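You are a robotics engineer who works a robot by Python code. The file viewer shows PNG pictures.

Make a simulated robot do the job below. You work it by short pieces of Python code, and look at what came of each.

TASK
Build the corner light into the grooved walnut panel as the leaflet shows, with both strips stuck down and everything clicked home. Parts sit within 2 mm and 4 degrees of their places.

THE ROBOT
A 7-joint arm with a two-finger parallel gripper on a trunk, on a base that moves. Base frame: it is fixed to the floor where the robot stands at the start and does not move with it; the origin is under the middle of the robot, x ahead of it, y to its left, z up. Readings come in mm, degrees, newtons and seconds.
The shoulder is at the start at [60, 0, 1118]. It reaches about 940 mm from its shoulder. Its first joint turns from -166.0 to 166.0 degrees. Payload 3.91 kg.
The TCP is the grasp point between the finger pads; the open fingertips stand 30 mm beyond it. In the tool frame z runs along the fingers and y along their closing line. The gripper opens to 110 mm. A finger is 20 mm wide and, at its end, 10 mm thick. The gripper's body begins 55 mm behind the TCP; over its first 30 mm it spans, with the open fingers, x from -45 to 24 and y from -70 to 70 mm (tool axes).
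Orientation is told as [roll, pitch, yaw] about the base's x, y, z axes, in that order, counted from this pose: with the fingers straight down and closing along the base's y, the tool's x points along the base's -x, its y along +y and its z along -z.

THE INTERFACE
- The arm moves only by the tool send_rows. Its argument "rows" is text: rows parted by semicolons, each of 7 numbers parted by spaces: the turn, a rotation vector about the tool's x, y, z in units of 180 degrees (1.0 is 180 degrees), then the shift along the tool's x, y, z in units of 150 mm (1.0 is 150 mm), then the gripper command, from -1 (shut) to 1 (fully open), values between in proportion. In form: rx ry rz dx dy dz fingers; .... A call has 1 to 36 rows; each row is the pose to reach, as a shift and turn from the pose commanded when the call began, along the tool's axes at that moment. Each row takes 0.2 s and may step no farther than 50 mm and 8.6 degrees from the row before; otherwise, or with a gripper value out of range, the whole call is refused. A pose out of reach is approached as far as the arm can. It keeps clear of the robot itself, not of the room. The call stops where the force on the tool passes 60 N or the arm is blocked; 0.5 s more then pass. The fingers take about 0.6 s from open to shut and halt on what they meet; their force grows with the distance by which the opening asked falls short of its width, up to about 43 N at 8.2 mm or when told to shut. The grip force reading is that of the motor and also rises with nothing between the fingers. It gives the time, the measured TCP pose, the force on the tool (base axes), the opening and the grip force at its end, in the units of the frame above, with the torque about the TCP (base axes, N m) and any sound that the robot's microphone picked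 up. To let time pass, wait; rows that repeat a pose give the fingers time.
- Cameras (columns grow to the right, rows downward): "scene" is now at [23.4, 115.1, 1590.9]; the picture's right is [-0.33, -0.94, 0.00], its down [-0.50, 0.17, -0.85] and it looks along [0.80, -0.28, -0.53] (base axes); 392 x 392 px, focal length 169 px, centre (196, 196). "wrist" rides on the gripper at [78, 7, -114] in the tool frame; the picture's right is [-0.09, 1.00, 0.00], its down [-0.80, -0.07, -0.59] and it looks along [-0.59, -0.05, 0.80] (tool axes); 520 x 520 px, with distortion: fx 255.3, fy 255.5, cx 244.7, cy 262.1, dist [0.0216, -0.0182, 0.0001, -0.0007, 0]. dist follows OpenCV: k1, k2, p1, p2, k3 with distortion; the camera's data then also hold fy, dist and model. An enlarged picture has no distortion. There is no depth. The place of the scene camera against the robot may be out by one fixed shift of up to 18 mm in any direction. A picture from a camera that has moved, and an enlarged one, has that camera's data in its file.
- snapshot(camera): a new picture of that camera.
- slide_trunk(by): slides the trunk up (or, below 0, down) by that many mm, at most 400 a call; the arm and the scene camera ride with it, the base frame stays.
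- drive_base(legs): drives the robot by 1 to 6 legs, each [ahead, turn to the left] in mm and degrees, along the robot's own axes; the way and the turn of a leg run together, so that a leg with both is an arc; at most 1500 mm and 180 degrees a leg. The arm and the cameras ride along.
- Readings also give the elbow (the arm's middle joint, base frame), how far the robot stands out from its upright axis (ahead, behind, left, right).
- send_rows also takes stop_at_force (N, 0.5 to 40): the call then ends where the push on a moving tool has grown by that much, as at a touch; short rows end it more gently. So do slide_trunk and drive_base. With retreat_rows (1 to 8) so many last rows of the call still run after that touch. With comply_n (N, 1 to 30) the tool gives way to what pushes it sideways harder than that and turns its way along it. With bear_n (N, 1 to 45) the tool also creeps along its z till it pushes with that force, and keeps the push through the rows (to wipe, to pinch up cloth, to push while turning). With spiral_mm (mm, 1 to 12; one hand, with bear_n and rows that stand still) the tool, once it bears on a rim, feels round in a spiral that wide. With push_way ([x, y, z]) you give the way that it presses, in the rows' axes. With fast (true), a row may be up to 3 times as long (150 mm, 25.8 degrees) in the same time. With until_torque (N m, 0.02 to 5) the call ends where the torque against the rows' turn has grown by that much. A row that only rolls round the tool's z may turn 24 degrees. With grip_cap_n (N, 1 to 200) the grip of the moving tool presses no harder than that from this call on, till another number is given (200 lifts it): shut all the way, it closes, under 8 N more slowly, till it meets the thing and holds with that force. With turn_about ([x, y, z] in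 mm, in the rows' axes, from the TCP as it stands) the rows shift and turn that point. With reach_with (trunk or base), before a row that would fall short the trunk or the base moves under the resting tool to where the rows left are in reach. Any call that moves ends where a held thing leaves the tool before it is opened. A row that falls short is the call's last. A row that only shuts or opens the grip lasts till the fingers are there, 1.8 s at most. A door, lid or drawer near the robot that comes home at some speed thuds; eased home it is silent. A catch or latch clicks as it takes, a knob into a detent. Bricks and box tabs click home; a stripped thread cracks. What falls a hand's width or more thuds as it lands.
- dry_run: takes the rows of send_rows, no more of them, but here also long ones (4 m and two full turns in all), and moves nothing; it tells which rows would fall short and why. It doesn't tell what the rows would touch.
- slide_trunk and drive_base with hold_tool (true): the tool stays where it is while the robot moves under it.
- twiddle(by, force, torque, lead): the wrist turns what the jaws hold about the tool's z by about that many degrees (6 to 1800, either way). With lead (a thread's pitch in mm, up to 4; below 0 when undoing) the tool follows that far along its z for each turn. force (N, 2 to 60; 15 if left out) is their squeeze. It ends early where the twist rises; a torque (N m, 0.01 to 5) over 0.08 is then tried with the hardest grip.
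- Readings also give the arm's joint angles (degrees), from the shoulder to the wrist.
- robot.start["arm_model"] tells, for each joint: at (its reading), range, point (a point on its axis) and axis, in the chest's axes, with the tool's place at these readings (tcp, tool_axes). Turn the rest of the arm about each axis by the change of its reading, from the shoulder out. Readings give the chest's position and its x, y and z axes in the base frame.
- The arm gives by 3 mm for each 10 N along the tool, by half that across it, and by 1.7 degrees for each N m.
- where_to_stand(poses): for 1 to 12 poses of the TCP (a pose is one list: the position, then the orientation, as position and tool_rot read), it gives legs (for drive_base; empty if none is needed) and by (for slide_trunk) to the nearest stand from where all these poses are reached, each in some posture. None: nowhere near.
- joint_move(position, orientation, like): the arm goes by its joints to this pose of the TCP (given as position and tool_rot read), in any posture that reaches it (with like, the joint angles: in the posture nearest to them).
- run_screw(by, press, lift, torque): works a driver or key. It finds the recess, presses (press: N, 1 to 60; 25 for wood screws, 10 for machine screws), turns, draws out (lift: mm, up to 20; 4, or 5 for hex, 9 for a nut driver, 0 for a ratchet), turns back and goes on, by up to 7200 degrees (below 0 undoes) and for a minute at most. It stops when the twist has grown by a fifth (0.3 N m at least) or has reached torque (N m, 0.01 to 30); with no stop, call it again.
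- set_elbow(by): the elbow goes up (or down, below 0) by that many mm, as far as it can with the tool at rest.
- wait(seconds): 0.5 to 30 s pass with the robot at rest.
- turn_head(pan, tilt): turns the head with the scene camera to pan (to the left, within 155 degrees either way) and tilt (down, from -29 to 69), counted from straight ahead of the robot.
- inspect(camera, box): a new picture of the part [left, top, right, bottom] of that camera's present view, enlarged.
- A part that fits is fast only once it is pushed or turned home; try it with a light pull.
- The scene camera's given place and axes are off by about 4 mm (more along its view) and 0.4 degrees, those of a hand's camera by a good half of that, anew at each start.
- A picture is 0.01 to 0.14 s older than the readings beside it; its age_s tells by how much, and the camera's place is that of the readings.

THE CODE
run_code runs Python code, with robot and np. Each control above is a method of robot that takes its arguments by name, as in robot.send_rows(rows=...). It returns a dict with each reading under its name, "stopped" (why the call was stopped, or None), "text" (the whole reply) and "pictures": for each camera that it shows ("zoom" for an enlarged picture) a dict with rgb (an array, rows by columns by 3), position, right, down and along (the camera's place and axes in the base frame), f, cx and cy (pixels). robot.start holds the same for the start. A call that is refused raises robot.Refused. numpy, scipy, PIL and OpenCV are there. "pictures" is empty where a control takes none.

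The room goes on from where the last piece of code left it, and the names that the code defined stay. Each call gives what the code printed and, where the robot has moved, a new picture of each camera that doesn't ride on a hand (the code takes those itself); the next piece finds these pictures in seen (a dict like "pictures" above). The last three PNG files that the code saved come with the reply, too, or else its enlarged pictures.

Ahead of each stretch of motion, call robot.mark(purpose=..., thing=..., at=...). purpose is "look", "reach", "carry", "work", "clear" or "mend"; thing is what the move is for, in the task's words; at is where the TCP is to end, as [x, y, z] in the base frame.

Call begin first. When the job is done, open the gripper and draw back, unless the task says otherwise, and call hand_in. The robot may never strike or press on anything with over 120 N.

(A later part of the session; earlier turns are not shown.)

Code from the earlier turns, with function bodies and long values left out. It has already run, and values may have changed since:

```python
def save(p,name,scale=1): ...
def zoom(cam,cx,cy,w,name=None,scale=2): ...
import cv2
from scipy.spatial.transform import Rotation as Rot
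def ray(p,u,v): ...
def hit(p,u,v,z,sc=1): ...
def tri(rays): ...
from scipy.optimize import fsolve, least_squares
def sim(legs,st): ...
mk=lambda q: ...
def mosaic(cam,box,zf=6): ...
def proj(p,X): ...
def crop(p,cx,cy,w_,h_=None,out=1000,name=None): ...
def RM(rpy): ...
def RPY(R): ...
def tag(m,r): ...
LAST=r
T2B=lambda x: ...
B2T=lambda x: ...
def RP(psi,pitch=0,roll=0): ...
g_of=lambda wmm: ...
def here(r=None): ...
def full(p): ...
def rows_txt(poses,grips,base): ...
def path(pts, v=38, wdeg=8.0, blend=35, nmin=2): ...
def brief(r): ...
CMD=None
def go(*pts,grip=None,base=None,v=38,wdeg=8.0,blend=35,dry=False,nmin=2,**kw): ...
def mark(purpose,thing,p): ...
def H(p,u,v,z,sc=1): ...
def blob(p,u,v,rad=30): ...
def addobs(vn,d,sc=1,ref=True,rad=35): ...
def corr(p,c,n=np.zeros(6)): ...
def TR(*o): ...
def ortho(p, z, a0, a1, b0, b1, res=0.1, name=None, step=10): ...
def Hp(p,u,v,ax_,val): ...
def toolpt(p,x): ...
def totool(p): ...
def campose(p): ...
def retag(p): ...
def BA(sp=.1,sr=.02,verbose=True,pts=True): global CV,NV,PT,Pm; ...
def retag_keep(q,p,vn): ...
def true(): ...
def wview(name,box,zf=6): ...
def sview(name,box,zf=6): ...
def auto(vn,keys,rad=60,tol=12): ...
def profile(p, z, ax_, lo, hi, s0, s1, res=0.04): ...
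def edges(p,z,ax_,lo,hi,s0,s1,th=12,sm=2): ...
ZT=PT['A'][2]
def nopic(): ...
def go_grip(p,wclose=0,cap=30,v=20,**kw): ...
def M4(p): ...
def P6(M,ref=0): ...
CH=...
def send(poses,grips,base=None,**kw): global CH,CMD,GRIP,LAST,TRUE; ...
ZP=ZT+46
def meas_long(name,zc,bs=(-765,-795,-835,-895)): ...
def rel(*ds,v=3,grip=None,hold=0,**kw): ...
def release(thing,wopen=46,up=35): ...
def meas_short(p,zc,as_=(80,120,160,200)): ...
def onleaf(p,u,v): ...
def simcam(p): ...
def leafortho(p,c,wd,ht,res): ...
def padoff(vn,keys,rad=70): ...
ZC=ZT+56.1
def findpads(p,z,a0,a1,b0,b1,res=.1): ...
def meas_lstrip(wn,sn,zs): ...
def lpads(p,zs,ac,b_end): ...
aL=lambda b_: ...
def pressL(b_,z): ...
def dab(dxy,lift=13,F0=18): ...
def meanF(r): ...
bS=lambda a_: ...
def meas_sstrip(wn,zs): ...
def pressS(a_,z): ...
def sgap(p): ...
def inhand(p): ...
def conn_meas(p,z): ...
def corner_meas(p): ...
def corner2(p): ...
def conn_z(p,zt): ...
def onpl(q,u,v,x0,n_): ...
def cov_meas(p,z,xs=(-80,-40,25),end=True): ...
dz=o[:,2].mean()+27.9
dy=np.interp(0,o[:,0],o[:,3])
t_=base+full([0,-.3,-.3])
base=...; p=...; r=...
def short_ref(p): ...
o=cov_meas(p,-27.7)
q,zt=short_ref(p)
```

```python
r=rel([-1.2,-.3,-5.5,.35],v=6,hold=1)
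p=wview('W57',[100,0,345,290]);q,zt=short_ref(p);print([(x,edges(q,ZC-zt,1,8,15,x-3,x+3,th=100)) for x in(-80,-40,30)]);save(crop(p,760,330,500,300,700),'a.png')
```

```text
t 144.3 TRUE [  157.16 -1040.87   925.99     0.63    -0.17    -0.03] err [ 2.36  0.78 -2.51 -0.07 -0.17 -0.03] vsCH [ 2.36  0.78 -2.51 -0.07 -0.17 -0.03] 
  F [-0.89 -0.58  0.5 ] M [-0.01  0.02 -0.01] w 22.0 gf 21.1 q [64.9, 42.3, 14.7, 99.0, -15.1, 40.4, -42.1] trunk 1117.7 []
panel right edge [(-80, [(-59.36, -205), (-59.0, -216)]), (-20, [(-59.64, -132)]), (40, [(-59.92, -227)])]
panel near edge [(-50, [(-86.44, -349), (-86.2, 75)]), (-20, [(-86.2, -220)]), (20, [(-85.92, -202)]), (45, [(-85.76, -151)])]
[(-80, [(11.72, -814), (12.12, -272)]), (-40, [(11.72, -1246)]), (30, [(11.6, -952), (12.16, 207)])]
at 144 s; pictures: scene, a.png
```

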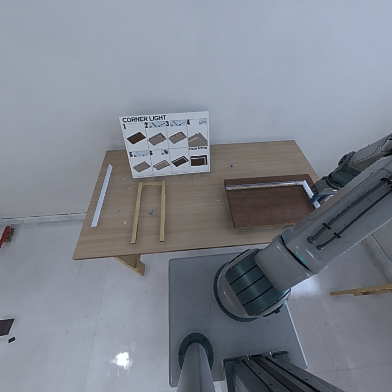

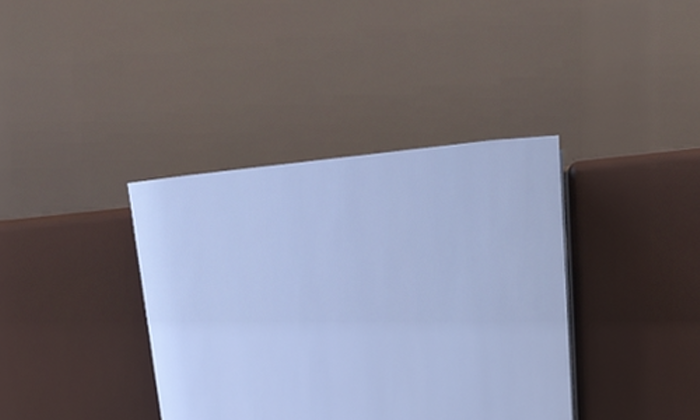

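```python
mark('work','short cover',[157,-1041.35,923.5])
r=rel([.2,.2,-.8,-.15],[.2,.2,-4.8,-.15],v=3,hold=2)
p=wview('W58',[100,0,345,290]);o=cov_meas(p,-27.7);q,zt=short_ref(p);save(crop(p,760,330,500,300,700),'a.png')
```

```text
t 145.4 TRUE [  155.14 -1040.48   925.82     0.68    -0.25    -0.23] err [ 0.14  0.97  2.12  0.13 -0.25 -0.23] vsCH [ 0.14  0.97  2.12  0.13 -0.25 -0.23] 
  F [-1.84  1.56 10.2 ] M [ 0.03  0.07 -0.03] w 22.0 gf 20.8 q [64.7, 42.6, 14.6, 98.9, -15.2, 40.3, -42.0] trunk 1118.6 ['mean force: [-0.38, 0.23, 9.61]']
[(-80, 23.16, -26.95, 0.06), (-40, 23.12, -27.2, 0.03), (25, 23.04, -27.7, -0.08)] [(-86.48, 1072)]
panel right edge [(-80, [(-59.8, -202), (-59.48, -212)]), (-20, [(-60.04, -146)]), (40, [(-60.28, -240)])]
panel near edge [(-50, [(-86.4, -367), (-86.16, 78)]), (-20, [(-86.2, -241)]), (20, [(-85.96, -210)]), (45, [(-85.8, -155)])]
at 145 s; pictures: scene, a.png
```

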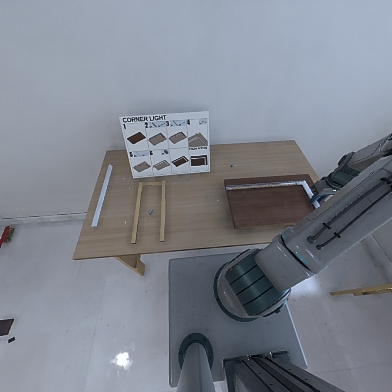

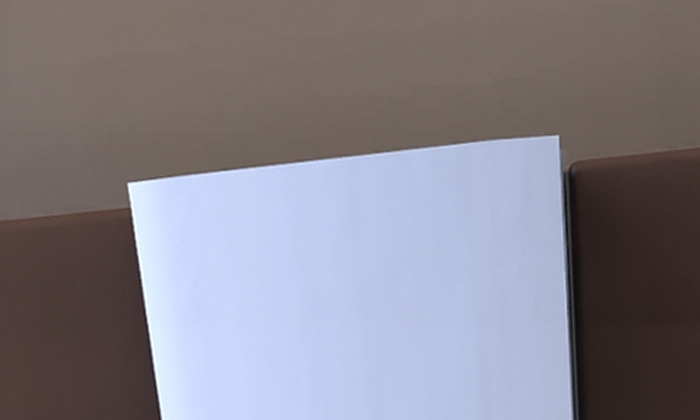

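```python
base=CMD.copy();u1=base+full([0,0,3.5]);u2=base+full([8,0,12]);u3=base+full([15,0,13])
r=send([u1,u1,u1,u2,u3,u3],[0,0,30,30,0,0],base)
p=wview('W59',[100,0,345,290]);o=cov_meas(p,895.6-TRUE[2],xs=(-85,-40,35),end=False);q=inhand(p);zt=TRUE[2]
print(o[:,2]+zt,'end',edges(q,895.6-zt,0,-107,-95,-9,-7,th=150),edges(q,ZP+.2-zt,0,-107,-95,-24,-16,th=60),[(x,edges(q,ZP+.2-zt,1,-66,-55,x-3,x+3,th=60)) for x in(-85,35)]);save(p,'a.png',.5)
```

```text
t 147.5 TRUE [  171.98 -1040.9    934.43     0.54    -0.19    -0.01] err [ 1.98  0.55 -2.27 -0.01 -0.19 -0.01] vsCH [ 1.98  0.55 -2.27 -0.01 -0.19 -0.01] 
  F [-0.12 -0.07 -0.3 ] M [-0.02  0.01  0.  ] w 8.5 gf 0.2 q [63.4, 42.6, 14.8, 96.6, -14.7, 42.6, -41.2] trunk 1118.7 []
[(-85, 23.32, np.float64(-36.96), 0.79), (-40, 23.28, np.float64(-37.23), 0.71), (35, 4.52, np.float64(-674.02), -47.15)] 
[897.47 897.2  260.41] end [(-103.92, 836), (-102.44, 963)] [(-106.48, 177), (-101.84, -293)] [(-85, [(-59.04, -197), (-58.68, -220)]), (35, [(-59.48, -233)])]
at 148 s; pictures: scene, a.png
```

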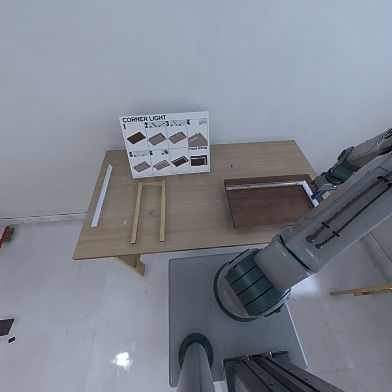

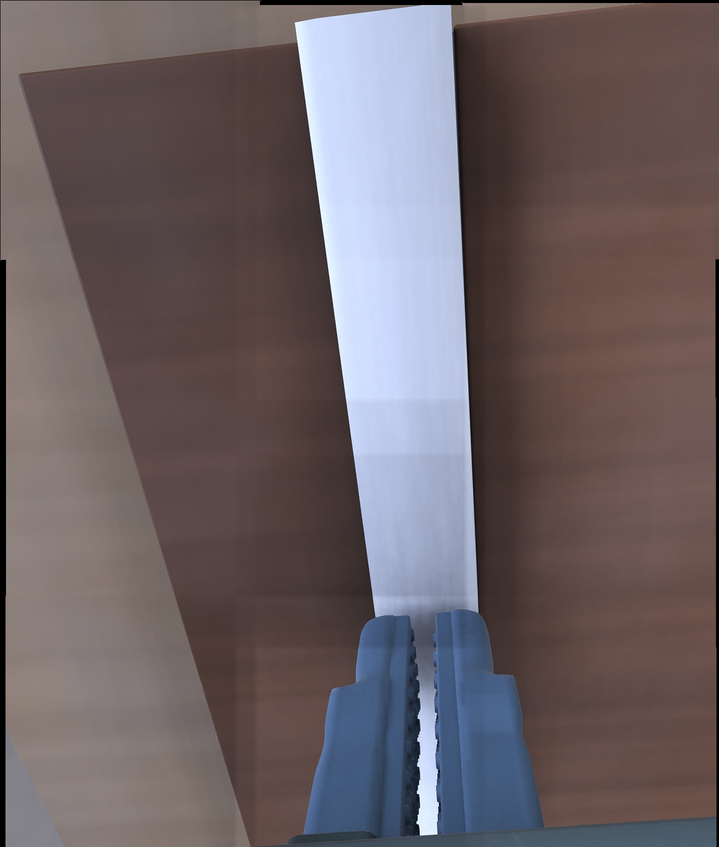

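```python
r=rel([0,.5,-2],[0,.5,-15],v=5,hold=2)
p=wview('W60',[100,0,345,290]);o=cov_meas(p,895.6-TRUE[2],xs=(-85,-50,-25),end=False);print(o[:,2]+TRUE[2]);nopic()
```

```text
t 149.2 TRUE [  170.8  -1040.45   928.88     0.56    -0.36    -0.22] err [ 0.8   0.5   7.18  0.01 -0.36 -0.22] vsCH [ 0.8   0.5   7.18  0.01 -0.36 -0.22] 
  F [ 0.88  0.89 17.5 ] M [ 0.04  0.03 -0.02] w 0.0 gf 24.4 q [63.2, 43.3, 14.5, 96.8, -14.9, 41.5, -41.1] trunk 1117.9 ['mean force: [-0.34, 1.29, 18.54]', 'heard: snap']
[(-85, 23.32, np.float64(-31.49), 0.23), (-50, 23.28, np.float64(-31.74), 0.2), (-25, 23.28, np.float64(-31.74), 0.16)] 
[897.39 897.14 897.14]
at 149 s; pictures: scene, n.png
```

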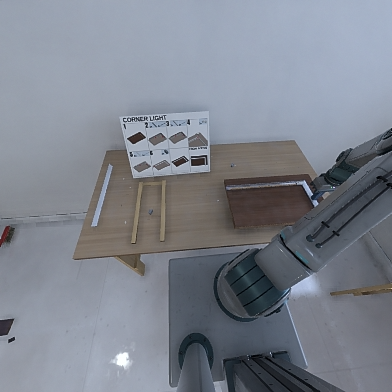

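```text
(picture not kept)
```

```python
base=P6(CH,CMD[3])
mark('reach','long cover',[274,-44.6,871.5])
r=go([base[0],base[1],965,.4],[262,-90,945,.25],[273,-45.3,915,.25],[273,-45.3,885,.25],base=base,blend=30,grip=40,v=44)
p=wview('W61',[170,0,340,290]);o=cov_meas(p,843.6-TRUE[2],end=False);save(p,'a.png',.3)
pa=sview('S61',[82,160,147,225]);pa2=sview('S61a',[205,160,270,225]);pb=sview('S61b',[280,160,345,225])
save(pb,'b.png',2.5)
for a_ in(90,170,240):print(a_,bS(a_),edges(pb,895.6,1,-1060,-1015,a_-8,a_+8,th=20,sm=8))
```

```text
t 154.9 TRUE [275.59 -45.31 886.69   0.12  -0.24   0.01] err [ 2.59 -0.01  1.69 -0.13 -0.24  0.01] vsCH [ 2.59 -0.01  1.69 -0.13 -0.24  0.01] 
  F [0.23 0.45 0.  ] M [ 0.01 -0.    0.03] w 40.1 gf 0.1 q [-47.4, 75.3, 14.6, 35.9, -15.3, 69.8, 57.3] trunk 1118.0 []
[(-80, 23.0, np.float64(-43.36), 0.17), (-40, 22.96, np.float64(-43.64), 0.25), (25, 22.88, np.float64(-44.2), 0.39)] 
90 -1041.6611 [(-1055.56, -30), (-1053.8, 215), (-1052.04, -33), (-1030.56, -138)]
170 -1041.2930999999999 [(-1054.8, -32), (-1053.2, 234), (-1051.56, -39), (-1029.76, -147)]
240 -1040.9711 [(-1054.32, -31), (-1052.64, 214), (-1050.96, -36), (-1029.16, -138)]
at 155 s; pictures: scene, a.png, b.png
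```

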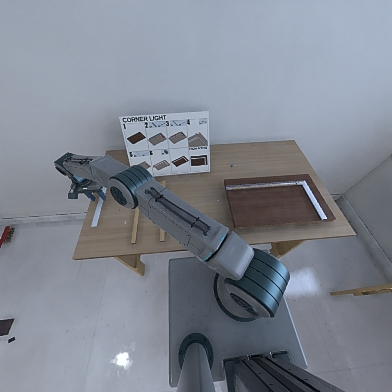

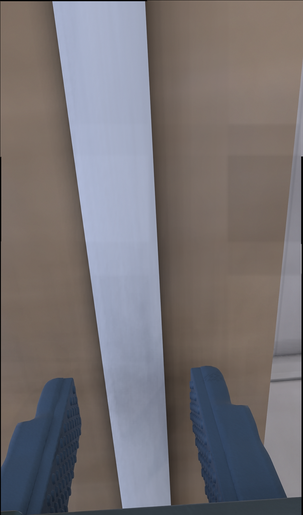

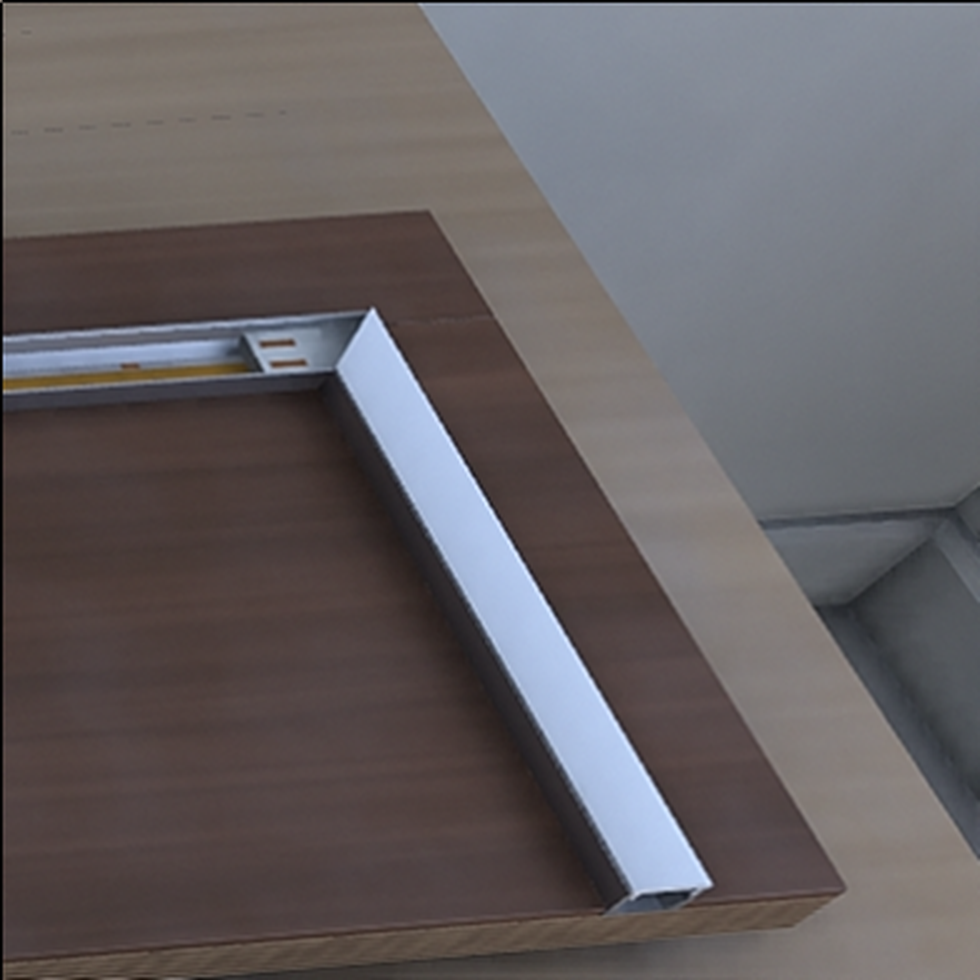

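```python
r=rel([0,.3,-15.6,.12,.15,0],v=7)
p=wview('W62',[170,0,340,290]);o=cov_meas(p,-28,end=False);nopic()
```

```text
t 156.2 TRUE [275.36 -42.48 869.84  -0.08  -0.43   0.02] err [ 2.36  2.52  0.44 -0.45 -0.58  0.02] vsCH [ 2.36  2.52  0.44 -0.45 -0.58  0.02] 
  F [-0.58  0.16 -0.1 ] M [ 0.02 -0.02  0.02] w 40.1 gf 0.1 q [-47.5, 77.0, 14.4, 35.2, -15.3, 68.7, 57.3] trunk 1117.9 []
[(-80, 23.48, -25.3, -0.03), (-40, 23.4, -25.78, 0.06), (25, 23.36, -26.02, 0.23)]
at 156 s; pictures: scene, n.png
```

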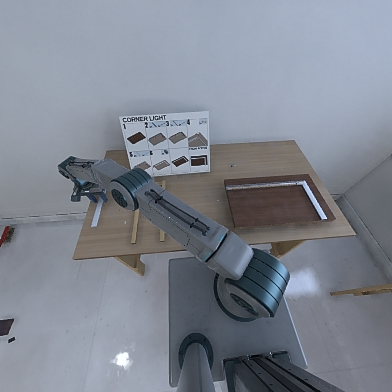

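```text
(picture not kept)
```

```python
r=rel([0,0,2.0,.1,.15,0],v=7)
p=wview('W63',[170,0,340,290]);o=cov_meas(p,-28,end=False)
if -28.7<o[1:,2].mean()<-26.8:
    r=send([CMD],0,CMD,grip_cap_n=32)
    p=wview('W64',[170,0,340,290]);o=cov_meas(p,-28,end=False)
    pa=sview('S64',[82,165,147,230]);save(ortho(pa,843.6,125,165,-62,-22),'a.png')
else: nopic()
```

```text
t 157.0 TRUE [276.97 -45.33 871.92   0.5    0.1    0.03] err [ 3.97 -0.33  0.52  0.03 -0.2   0.03] vsCH [ 3.97 -0.33  0.52  0.03 -0.2   0.03] 
  F [ 0.34 -0.62  0.4 ] M [-0.01  0.   -0.01] w 40.1 gf 0.0 q [-47.3, 77.3, 14.7, 34.3, -15.2, 69.6, 56.4] trunk 1117.9 []
[(-80, 23.04, -28.0, 1.08), (-40, 23.04, -28.0, 0.84), (25, 23.04, -28.0, 0.44)] 
t 158.4 TRUE [277.04 -45.08 872.22   0.48   0.11   0.02] err [ 4.04 -0.08  0.82  0.01 -0.19  0.02] vsCH [ 4.04 -0.08  0.82  0.01 -0.19  0.02] 
  F [0.27 0.23 0.5 ] M [-0.01 -0.06  0.02] w 21.4 gf 25.7 q [-47.4, 77.4, 14.7, 34.1, -15.1, 69.7, 56.4] trunk 1117.9 ['mean force: [0.1, -0.13, 0.31]']
[(-80, 22.96, -28.5, 0.25), (-40, 22.96, -28.5, 0.09), (25, 23.0, -28.25, -0.15)]
at 158 s; pictures: scene, a.png
```

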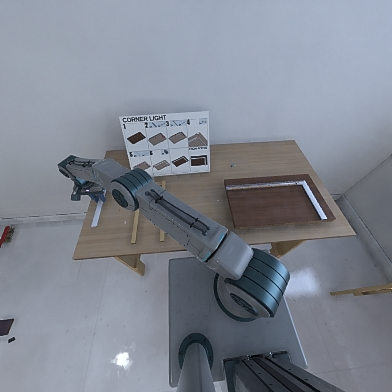

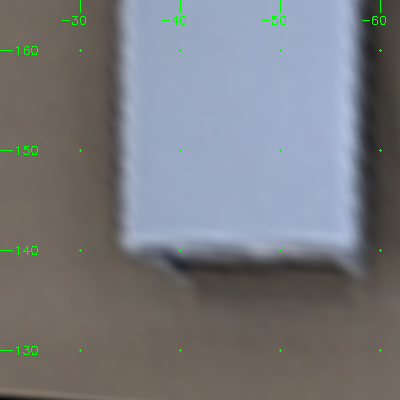

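```python
mark('carry','long cover',[269.3,-796.5,925])
base=CMD.copy()
r=go([268,-47,920,0],[180,-90,957,-18],base=base,blend=35,v=28)
p=wview('W65',[170,0,340,290]);o=cov_meas(p,-28,end=False);save(p,'a.png',.25)
```

```text
t 160.3 TRUE [182.87 -89.88 956.06 -18.41  -0.37   0.05] err [ 2.87  0.12 -0.94 -0.41 -0.37  0.05] vsCH [ 2.87  0.12 -0.94 -0.41 -0.37  0.05] 
  F [ 0.45  0.49 -0.7 ] M [-0.01  0.04  0.01] w 21.4 gf 25.4 q [-48.4, 51.4, 13.0, 73.9, -12.6, 55.9, 82.9] trunk 1118.3 []
Traceback (most recent call last):
  File "code94", line 5, in <module>
    p=wview('W65',[170,0,340,290]);o=cov_meas(p,-28,end=False);save(p,'a.png',.25)
                                     ~~~~~~~~^^^^^^^^^^^^^^^^^
  File "code84", line 7, in cov_meas
    wd=hi-lo;zz=116.2-(116.2-z)*23.04/wd;yc=7.9+((lo+hi)/2-7.9)*23.04/wd;out.append((x,round(wd,2),round(zz,2),round(yc,2)))
                      ~~~~~~~~~~~~~~~^~~
ZeroDivisionError: float division by zero
at 160 s; pictures: scene, 1087_zoom.png, 1088_zoom.png, 1089_zoom.png
```

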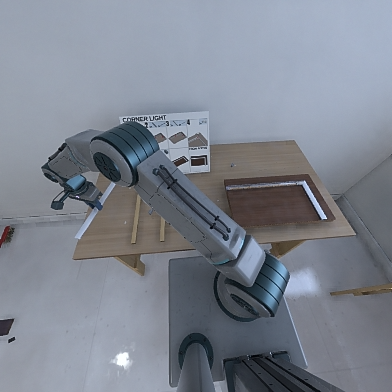

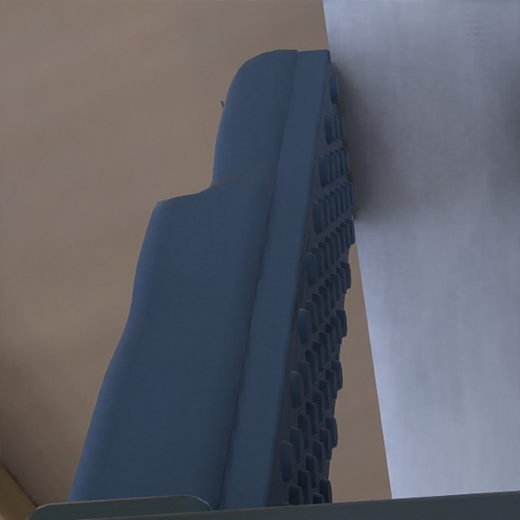

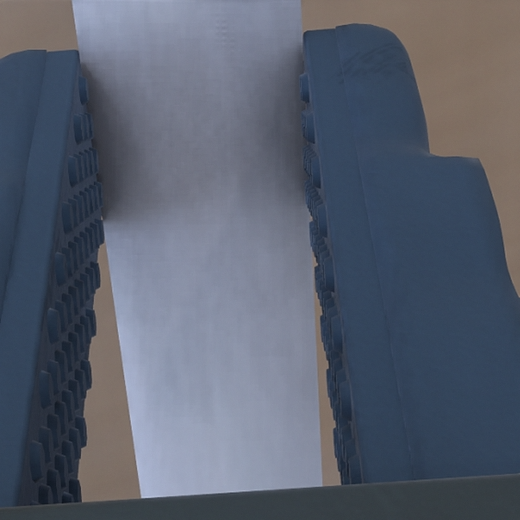

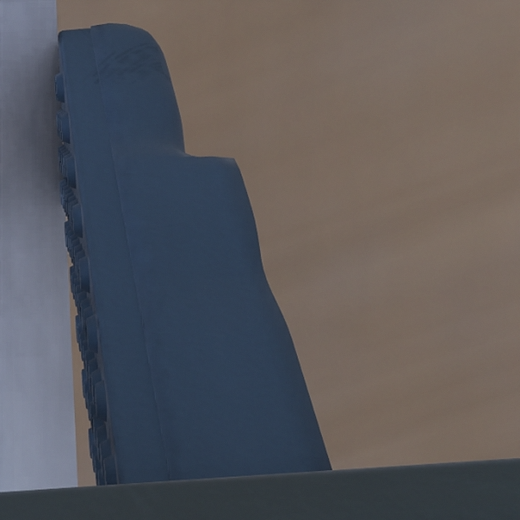

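```python
def cov_meas(p,z,xs=(-85,-40,35),end=False):
    q=inhand(p);out=[]
    for x in xs:
        lo=max(edges(q,z,1,-13.5,-9.5,x-3,x+3,th=40),key=lambda t:abs(t[1]))[0];hi=max(edges(q,z,1,10,13,x-3,x+3,th=40),key=lambda t:abs(t[1]))[0]
        wd=hi-lo;zz=116.2-(116.2-z)*23.04/wd;yc=7.9+((lo+hi)/2-7.9)*23.04/wd;out.append((x,round(wd,2),round(float(zz),2),round(yc,2)))
    print(out);return np.array(out)
o=cov_meas(CV['W65'],-28);nopic()
```

```text
[(-85, 22.98, -28.38, 0.25), (-40, 22.98, -28.38, 0.09), (35, 24.1, -21.66, 0.68)]
at 160 s; pictures: n.png
```

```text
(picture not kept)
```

```python
r=go([205,-420,962,-68],[268,-750,958,-89.5],[268.5,-794.8,936,-89.5],base=CMD,blend=50,v=38)
p=wview('W66',[170,0,370,290]);o=cov_meas(p,-28.4);save(p,'a.png',.35)
def long_ref(wn,sn):
    p=CV[wn];q=inhand(p);zt=B2T(p['tcp'])[2]
    print('channel centre y',[(x,round(max(edges(q,ZP+.2-zt,1,55,66,x-3,x+3,th=60),key=lambda t:t[1])[0]-60.1,2)) for x in(-85,-20,40)])
    pa=sview(sn,[205,160,270,225]);z=zt-28.4
    print('scene: cover edges',edges(pa,z,0,250,290,-668,-690,th=40,sm=8),'end',edges(pa,z+1.2,1,-668,-652,262,276,th=30,sm=8))
    save(crop(pa,135,165,110,80,700),'b.png')
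long_ref('W66','S66')
```

```text
t 165.0 TRUE [ 270.47 -794.98  933.89  -89.54    0.1     0.28] err [ 1.97 -0.18 -2.11 -0.04  0.1   0.28] vsCH [ 1.97 -0.18 -2.11 -0.04  0.1   0.28] 
  F [-0.58  0.16 -0.3 ] M [0.02 0.03 0.01] w 21.4 gf 26.2 q [19.6, 34.2, -5.1, 112.7, 5.7, 33.1, 61.9] trunk 1119.6 []
[(-85, 23.02, -28.53, 0.2), (-40, 23.02, -28.53, 0.04), (35, 23.82, -23.66, -0.27)]
channel centre y [(-85, -2.06), (-20, -2.22), (40, -2.38)]
scene: cover edges [(250.44, -48), (257.96, 106), (282.52, -132)] end [(-656.92, -117)]
at 165 s; pictures: scene, a.png, b.png
```

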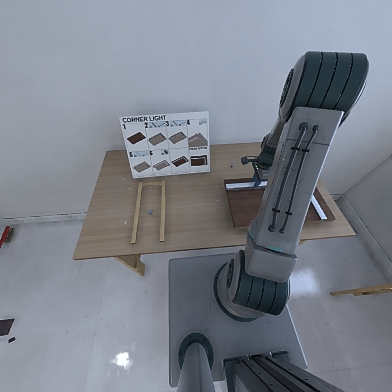

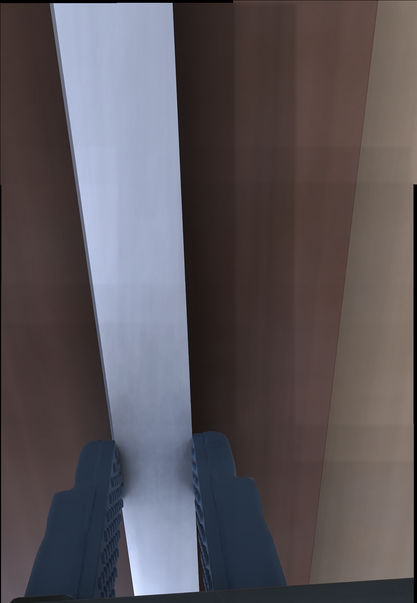

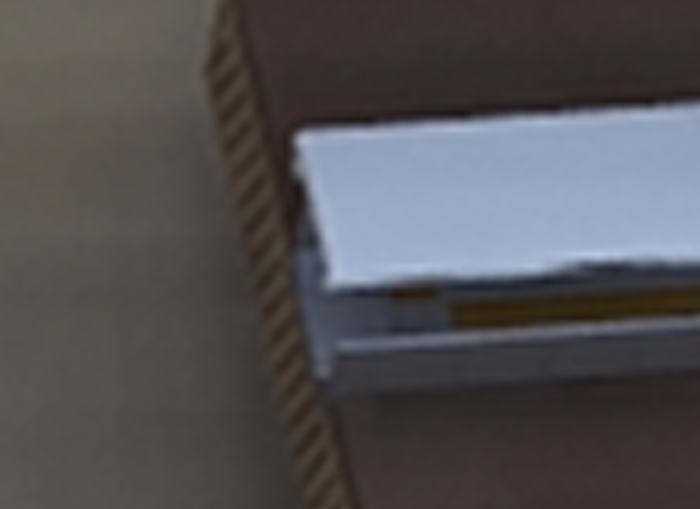

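```python
r=rel([-1.7,-1.5,-5,0,0,-.1],v=6,hold=1)
p=wview('W67',[170,0,370,290]);long_ref('W67','S67')
```

```text
t 165.7 TRUE [ 268.64 -795.28  929.11  -89.54    0.09    0.34] err [ 1.84  1.02 -1.89 -0.04  0.09  0.44] vsCH [ 1.84  1.02 -1.89 -0.04  0.09  0.44] 
  F [ 0.41 -0.74 -0.9 ] M [0.02 0.03 0.  ] w 21.4 gf 26.0 q [19.8, 34.7, -5.0, 112.9, 5.8, 32.3, 61.6] trunk 1119.6 []
channel centre y [(-85, -0.5), (-20, -0.66), (40, -0.82)]
scene: cover edges [(251.56, 41), (253.52, -83), (256.32, 119), (280.72, -132)] end [(-658.24, -119)]
at 166 s; pictures: scene, b.png
```

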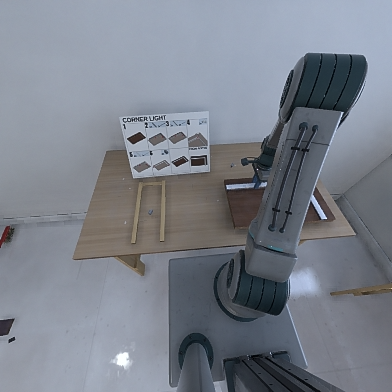

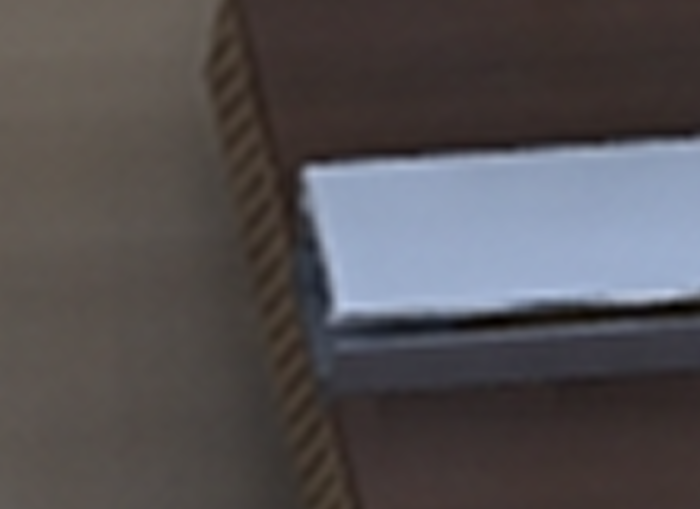

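```python
r=rel([-.5,0,-1],[-.5,-.2,-3.2],[-.5,-1.0,-3.8],v=2.5,hold=2)
p=wview('W68',[170,0,370,290]);o=cov_meas(p,-28.4);long_ref('W68','S68')
pb=sview('S68b',[280,160,345,225]);c=proj(pb,T2B([270,-1035,895]));save(crop(pb,*c,110,80,700),'c.png')
```

```text
t 166.8 TRUE [ 267.88 -796.48  925.05  -89.5     0.06    0.3 ] err [ 1.58  0.82 -2.15 -0.    0.06  0.4 ] vsCH [ 1.58  0.82 -2.15 -0.    0.06  0.4 ] 
  F [0.15 0.16 0.2 ] M [-0.01  0.    0.  ] w 21.4 gf 25.8 q [19.9, 35.0, -5.0, 113.0, 5.8, 31.9, 61.4] trunk 1119.6 ['mean force: [0.16, -0.56, -0.2]']
[(-85, 23.06, -28.27, 0.2), (-40, 23.06, -28.27, 0.08), (35, 23.1, -28.02, -0.13)]
channel centre y [(-85, -0.1), (-20, -0.3), (40, -0.46)]
scene: cover edges [(256.84, 81), (280.92, -138)] end [(-659.12, -123)]
at 167 s; pictures: scene, b.png, c.png
```

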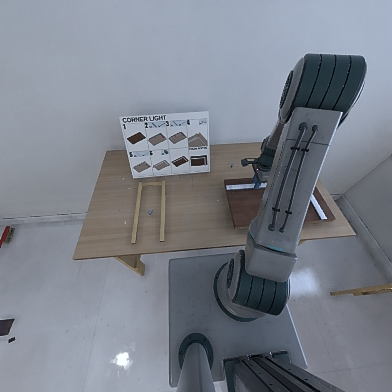

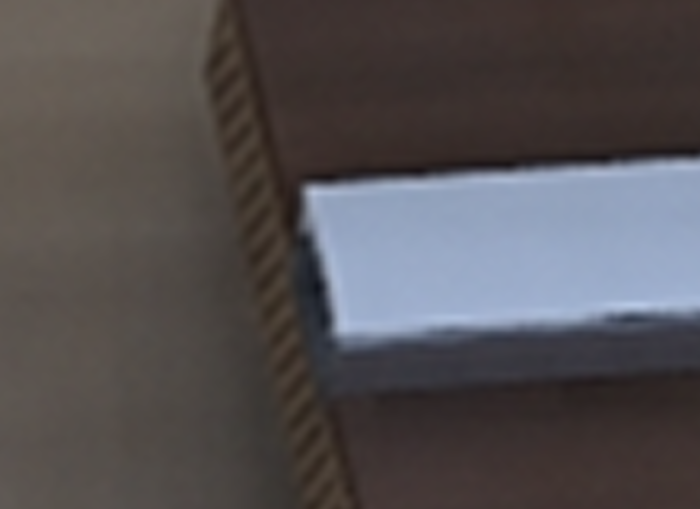

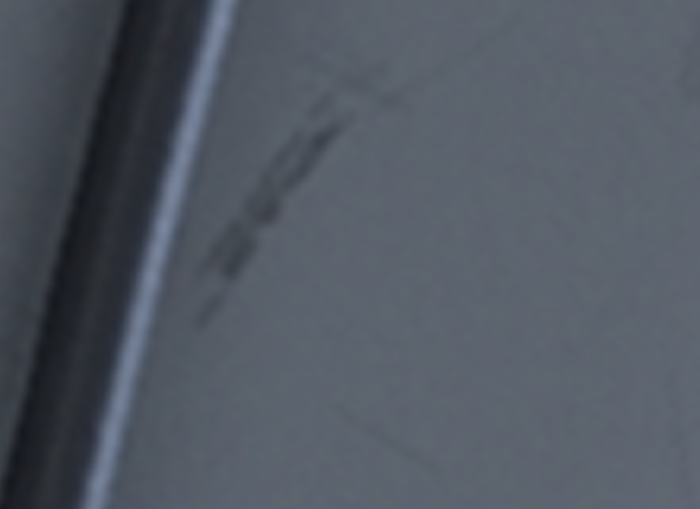

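```python
r=rel([-.1,-.8,-.3],v=2.5,hold=2)
p=wview('W69',[170,0,370,290]);long_ref('W69','S69')
```

```text
t 167.7 TRUE [ 267.02 -797.03  926.5   -89.54    0.02    0.33] err [ 0.82  1.07 -0.4  -0.04  0.02  0.43] vsCH [ 0.82  1.07 -0.4  -0.04  0.02  0.43] 
  F [-0.39  0.84 -0.3 ] M [-0.02  0.01 -0.01] w 21.4 gf 26.4 q [20.1, 35.1, -5.0, 112.9, 5.8, 31.9, 61.3] trunk 1119.6 ['mean force: [0.21, 0.1, -0.41]']
channel centre y [(-85, 0.42), (-20, 0.26), (40, 0.06)]
scene: cover edges [(255.52, 81), (279.56, -139)] end [(-659.44, -125)]
at 168 s; pictures: scene, b.png
```

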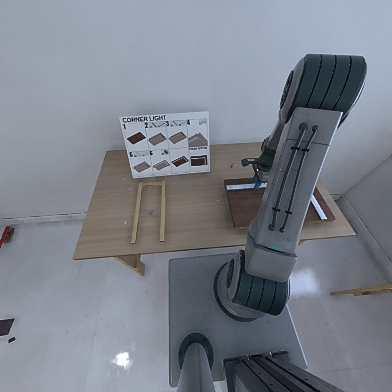

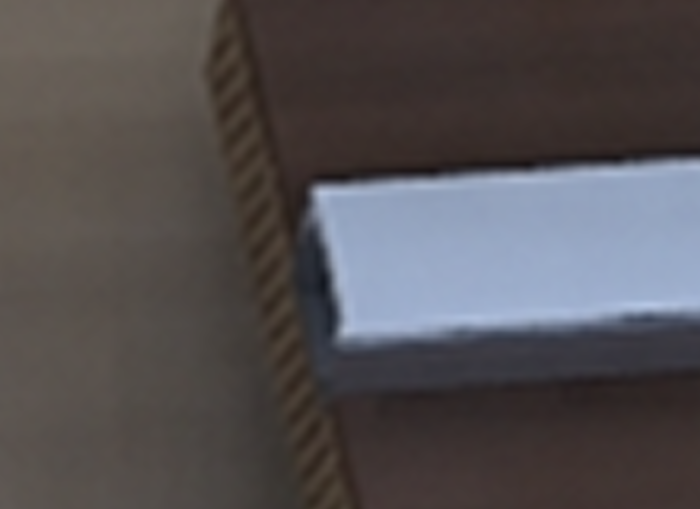

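```python
mark('work','long cover',[269.6,-852,928])
base=CMD.copy();top=base+full([.3,-55,10])
P=[base]+list(path([base,base+full([0,-2,11]),top],22,blend=5))+[top];G=[30,30]+[0]*(len(P)-2)
r=send(P,G,base)
p=wview('W70',[170,0,370,290]);q=inhand(p);print([(x,edges(q,895.6-TRUE[2],1,-16,16,x-3,x+3,th=300)) for x in(-85,-40,-20)])
pa=sview('S70',[205,160,270,225]);pb=sview('S70b',[280,160,345,225])
print(edges(pa,895.6,0,250,290,-668,-690,th=40,sm=8),edges(pa,896.8,1,-668,-652,262,276,th=30,sm=8),edges(pb,895.6,0,250,290,-1020,-1026,th=40,sm=8))
save(np.hstack([crop(pa,135,165,110,80,600)['rgb'],crop(pb,*proj(pb,T2B([270,-1035,895])),110,80,600)['rgb']]),'c.png')
```

```text
t 169.6 TRUE [ 267.   -855.    936.04  -89.4     0.14    0.31] err [ 0.5  -1.9  -0.86  0.1   0.14  0.41] vsCH [ 0.5  -1.9  -0.86  0.1   0.14  0.41] 
  F [ 0.54  0.06 -0.4 ] M [-0.02  0.02  0.02] w 0.0 gf 27.0 q [26.2, 36.5, -5.2, 107.8, 5.9, 35.8, 55.2] trunk 1119.6 []
[(-85, [(-10.24, 1281), (13.12, -1163)]), (-40, [(-10.4, 1092), (12.96, -1065)]), (-20, [(-10.48, 970), (12.88, -944)])]
[(257.44, 88), (281.12, -139)] [(-660.2, -126)] []
at 170 s; pictures: scene, c.png
```

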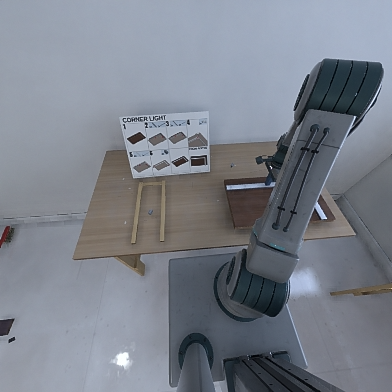

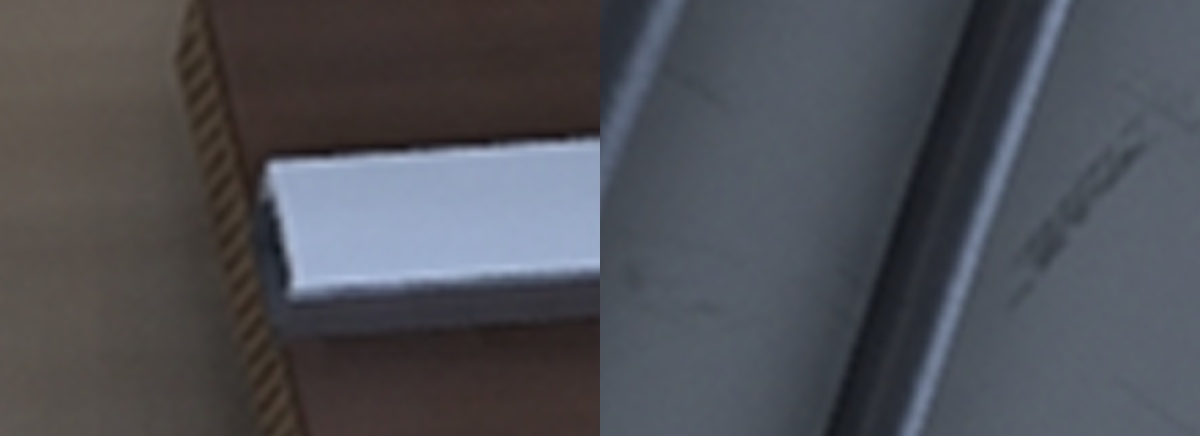

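```python
r=rel([1,0,-2.5],[1,0,-15],v=5,hold=2);nopic()
```

```text
t 171.0 TRUE [ 268.58 -853.74  929.48  -89.49    0.02    0.47] err [ 1.08 -0.64  7.58  0.01  0.02  0.57] vsCH [ 1.08 -0.64  7.58  0.01  0.02  0.57] 
  F [-1.92 -0.18 17.9 ] M [ 0.03  0.07 -0.01] w 0.0 gf 27.4 q [26.0, 37.5, -5.2, 107.6, 6.1, 34.9, 55.2] trunk 1118.5 ['mean force: [-1.78, 0.51, 17.44]', 'heard: snap']
at 171 s; pictures: scene, n.png
```

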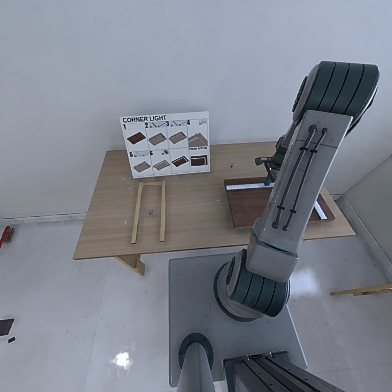

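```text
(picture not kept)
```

```python
k6=crop(CV['W6'],912/.55,615/.55,240,200,600);k14=crop(CV['W14'],357/.7,635/.7,180,150,600)
for u,v in[((180,190),(77,220)),((548,318),(455,328)),((468,456),(440,430)),((108,336),(72,332)),((238,55),(152,100)),((545,165),(465,185))]:print(TR((k6,*u),(k14,*v)))
def boxl(x0,x1,y,z0,z1):
    c=lambda i,j,k:[(x0,x1)[i],(-y,y)[j],(z0,z1)[k]]
    return [(c(0,j,k),c(1,j,k)) for j in(0,1) for k in(0,1)]+[(c(i,0,k),c(i,1,k)) for i in(0,1) for k in(0,1)]+[(c(i,j,0),c(i,j,1)) for i in(0,1) for j in(0,1)]
CAPD=dict(t=10,w=11.5,h=17,pl=8,pw=9,p0=6.6,p1=9.6)
def capdraw(p,pose,size=42,out=500,D=None):
    D=D or CAPD;Rz=Rot.from_euler('z',pose[3],degrees=True).as_matrix();X=lambda x:T2B(np.array(x)@Rz.T+pose[:3])
    c=proj(p,X([-2,0,8]));dep=(X([0,0,8])-p['position'])@p['along'];q=crop(p,*c,size*p['f']/dep,None,out)
    for L,col in((boxl(-D['t'],0,D['w'],0,D['h']),(255,255,0)),(boxl(0,D['pl'],D['pw'],D['p0'],D['p1']),(255,80,80))):
        for e in L:
            uv=(proj(q,X(e))*16).round().astype(int);cv2.line(q['rgb'],tuple(map(int,uv[0])),tuple(map(int,uv[1])),col,1,cv2.LINE_AA,4)
    return q['rgb']
P4=np.array([H(k6,*u,ZT+17) for u in[(180,190),(548,318),(468,456),(108,336)]]);print(P4)
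d=P4[1]+P4[2]-P4[0]-P4[3];ang=np.degrees(np.arctan2(d[1],d[0]))+90;cap1=np.r_[P4.mean(0)[:2]+5*np.array([np.cos(np.radians(ang)),np.sin(np.radians(ang))]),ZT,ang];print(cap1)
save(np.hstack([capdraw(CV[v_],cap1) for v_ in('W6','W14','W20')]),'a.png')
save(np.hstack([crop(CV['W4'],996/.6,851/.6,130,130,600)['rgb'],crop(CV['S70'],*proj(CV['S70'],T2B([465,-738,846])),50,50,600)['rgb']]),'b.png')
```

```text
(array([ 182.76, -286.02,  853.81]), [0.67, 0.67])
(array([ 203.47, -295.23,  853.92]), [0.81, 0.81])
(array([ 200.04, -302.82,  853.88]), [0.55, 0.55])
(array([ 179.38, -293.79,  853.9 ]), [0.52, 0.52])
(array([ 186.87, -281.21,  847.71]), [0.73, 0.73])
(array([ 204.28, -288.75,  847.69]), [0.59, 0.59])
[[ 182.35 -284.86  854.92]
 [ 202.9  -293.89  854.92]
 [ 199.55 -301.71  854.92]
 [ 179.05 -292.78  854.92]]
[ 192.97 -288.73  837.92   66.36]
at 171 s; pictures: a.png, b.png
```

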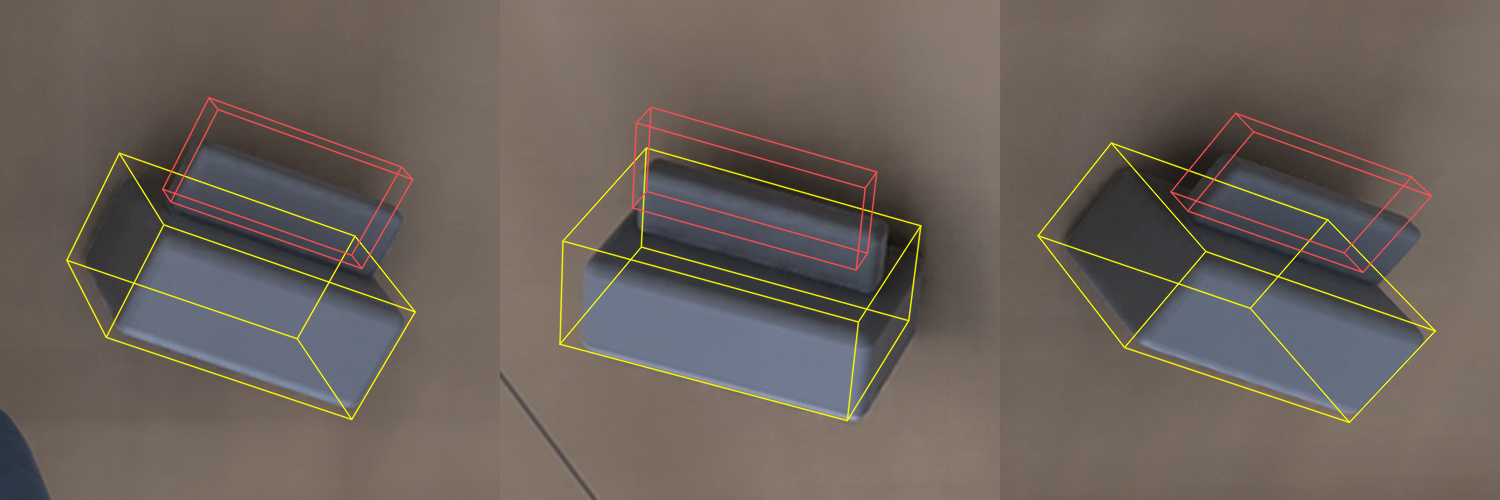

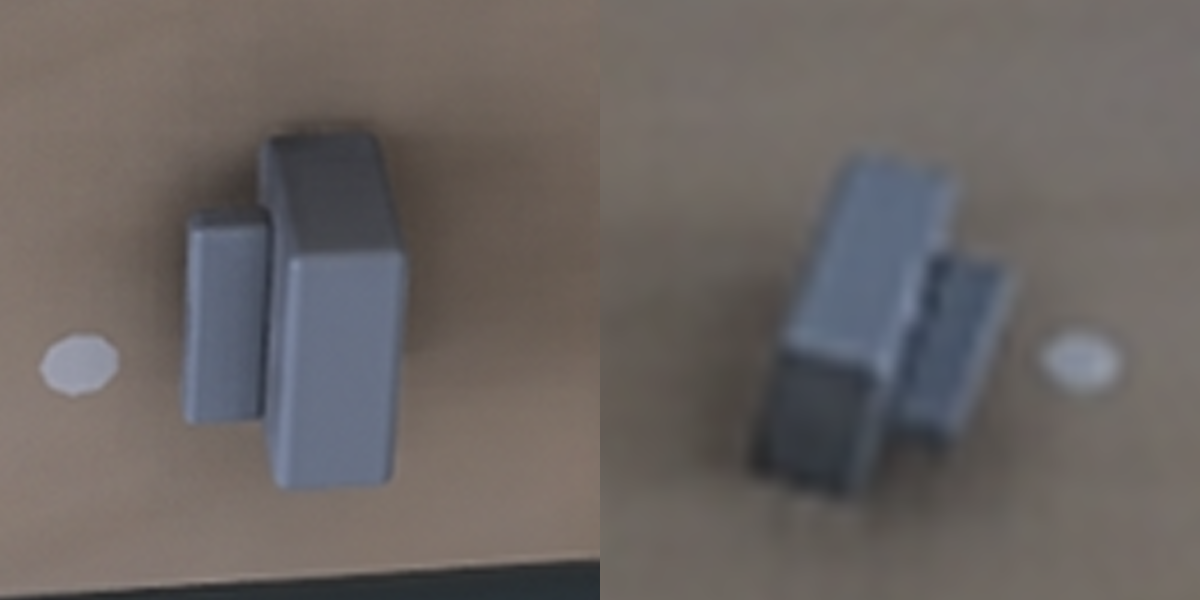

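```python
def capcrop(p,pose,size=42,out=500):
    Rz=Rot.from_euler('z',pose[3],degrees=True).as_matrix();X=lambda x:T2B(np.array(x)@Rz.T+pose[:3])
    c=proj(p,X([-2,0,8]));dep=(X([0,0,8])-p['position'])@p['along'];return crop(p,*c,size*p['f']/dep,None,out)
ob={'W6':[('0,w,h',168,237),('0,-w,h',409,316),('-t,-w,h',359,412),('-t,w,h',116,333),('-t,w,0',84,259),('0,w,0',128,176),('0,pw,p1',163,213),('pl,-pw,p1',407,215),('0,-pw,p1',373,280)],
'W14':[('0,w,h',84,266),('0,-w,h',369,345),('-t,-w,h',358,424),('-t,w,h',81,346),('0,-w,0',424,254),('-t,-w,0',413,335),('0,pw,p1',137,233),('pl,pw,p1',140,170),('pl,-pw,p1',378,235),('0,-pw,p1',372,294),('pl,pw,p0',156,156),('pl,-pw,p0',389,220)],
'W20':[('0,w,h',202,260),('0,-w,h',427,336),('-t,-w,h',362,414),('-t,w,h',137,341),('-t,w,0',64,243),('0,w,0',122,168),('pl,pw,p1',240,170),('pl,-pw,p1',424,233),('0,-pw,p1',379,286),('pl,pw,p0',222,153)]}
cc={v_:capcrop(CV[v_],cap1) for v_ in ob};names=list(CAPD)
def rs(x):
    D=dict(zip(names,x[:7]));Rz=Rot.from_euler('z',x[9],degrees=True).as_matrix();out=[]
    for i,v_ in enumerate(ob):
        for e,u,v in ob[v_]: out+=list((proj(cc[v_],T2B(Rz@np.array(eval(e,{},D),float)+[x[7],x[8],ZT]+x[10+3*i:13+3*i]))-[u,v])/2)
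    return np.r_[out,x[10:]/.7]
so=least_squares(rs,np.r_[list(CAPD.values()),cap1[0],cap1[1],cap1[3],np.zeros(9)]);print(dict(zip(names,so.x[:7].round(2))),so.x[7:],so.cost)
CAPD=dict(zip(names,so.x[:7]));cap1=np.r_[so.x[7:9],ZT,so.x[9]]
k4=crop(CV['W4'],996/.6,851/.6,130,130,600)
P4=np.array([H(k4,*u,ZT+CAPD['h']) for u in[(291,256),(408,249),(392,486),(277,492)]]);print(P4)
d=P4[2]+P4[3]-P4[0]-P4[1];ang=np.degrees(np.arctan2(d[1],d[0]))-90;cap2=np.r_[P4.mean(0)[:2]+4*np.array([np.cos(np.radians(ang)),np.sin(np.radians(ang))]),ZT,ang];print(cap2)
save(np.hstack([capdraw(CV[v_],cap1,out=400) for v_ in('W14','W20')]+[capdraw(CV['W4'],cap2,out=400),capdraw(CV['S70'],cap2,out=400)]),'a.png')
c6=onleaf(CV['W19'],497/.9,423/.9);c7=onleaf(CV['W19'],763/.9,64/.9)
save(np.hstack([leafortho(CV['W19'],c6,16,16,.04),leafortho(CV['W19'],c7,16,16,.04),leafortho(CV['S3'],onleaf(CV['S3'],610,283),32,32,.08)]),'b.png')
```

```text
{'t': np.float64(8.44), 'w': np.float64(11.3), 'h': np.float64(14.95), 'pl': np.float64(6.08), 'pw': np.float64(9.54), 'p0': np.float64(5.96), 'p1': np.float64(8.68)} [ 193.57 -290.88   66.85   -0.01    0.58    0.13   -0.81   -0.58    0.53    0.82    0.      0.3 ] 44.920557181133965
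[[ 450.58 -732.66  852.88]
 [ 454.13 -724.86  852.88]
 [ 474.98 -734.64  852.88]
 [ 471.33 -742.49  852.88]]
[ 461.05 -737.28  837.92 -115.24]
at 171 s; pictures: a.png, b.png
```

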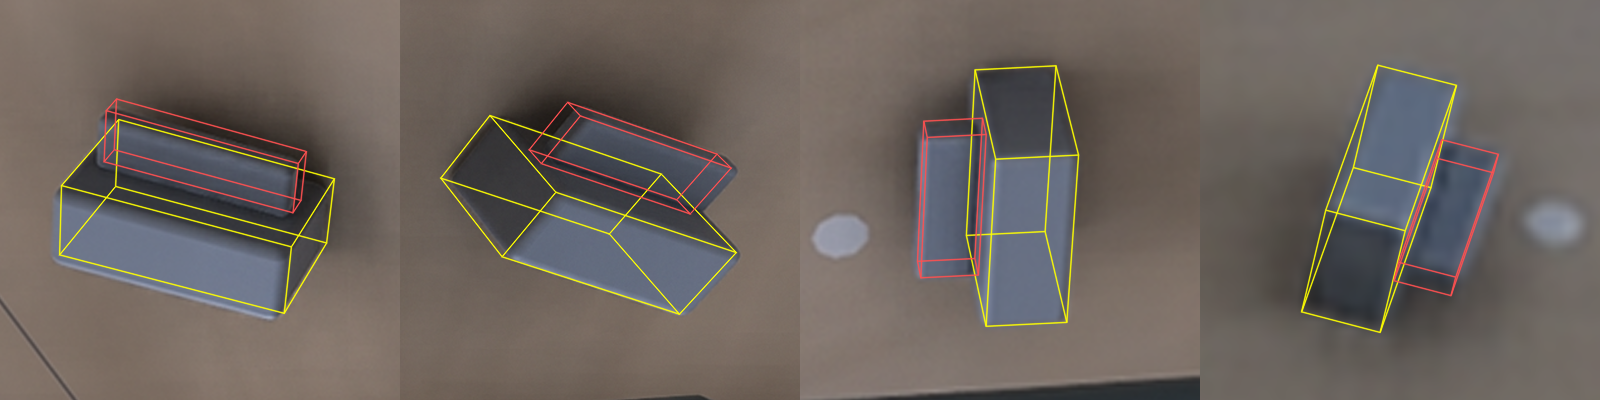

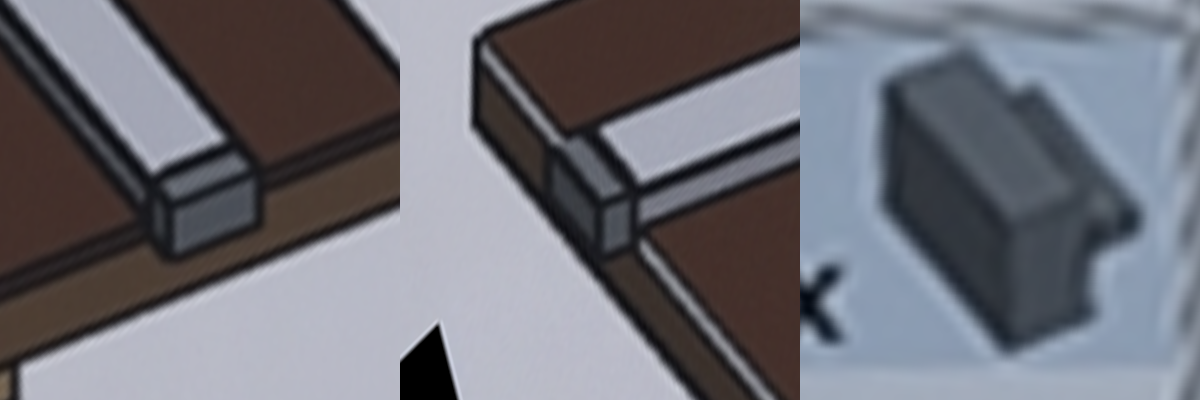

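```python
def capgrip(c,z,flip): 
    d=np.array([np.cos(np.radians(c[3])),np.sin(np.radians(c[3]))]);return np.r_[c[:2]-11.7*d,z,c[3]+(180 if flip else 0)]
g=capgrip(cap2,873,True);print(g)
mark('reach','end cap for the long channel',g)
base=P6(CH,CMD[3])
r=go([base[0],base[1],962,-86],[g[0]-2,g[1],945,g[3]],[g[0]-2,g[1],895,g[3]],base=base,blend=25,grip=42,wdeg=8.4)
p=wview('W71',[170,110,340,290]);save(crop(p,500,620,600,600,800),'a.png');save(capdraw(p,cap2,out=600),'b.png')
```

```text
[ 466.04 -726.7   873.     64.76]
t 175.9 TRUE [ 466.07 -726.38  893.81   64.75   -0.19    0.08] err [ 2.03  0.32 -1.19 -0.   -0.19  0.08] vsCH [ 2.03  0.32 -1.19 -0.   -0.19  0.08] 
  F [-0.45  0.23 -0.8 ] M [ 0.03  0.   -0.05] w 41.9 gf 0.0 q [27.1, 61.5, 29.7, 70.9, -31.6, 55.5, -56.7] trunk 1119.0 []
at 176 s; pictures: scene, a.png, b.png
```

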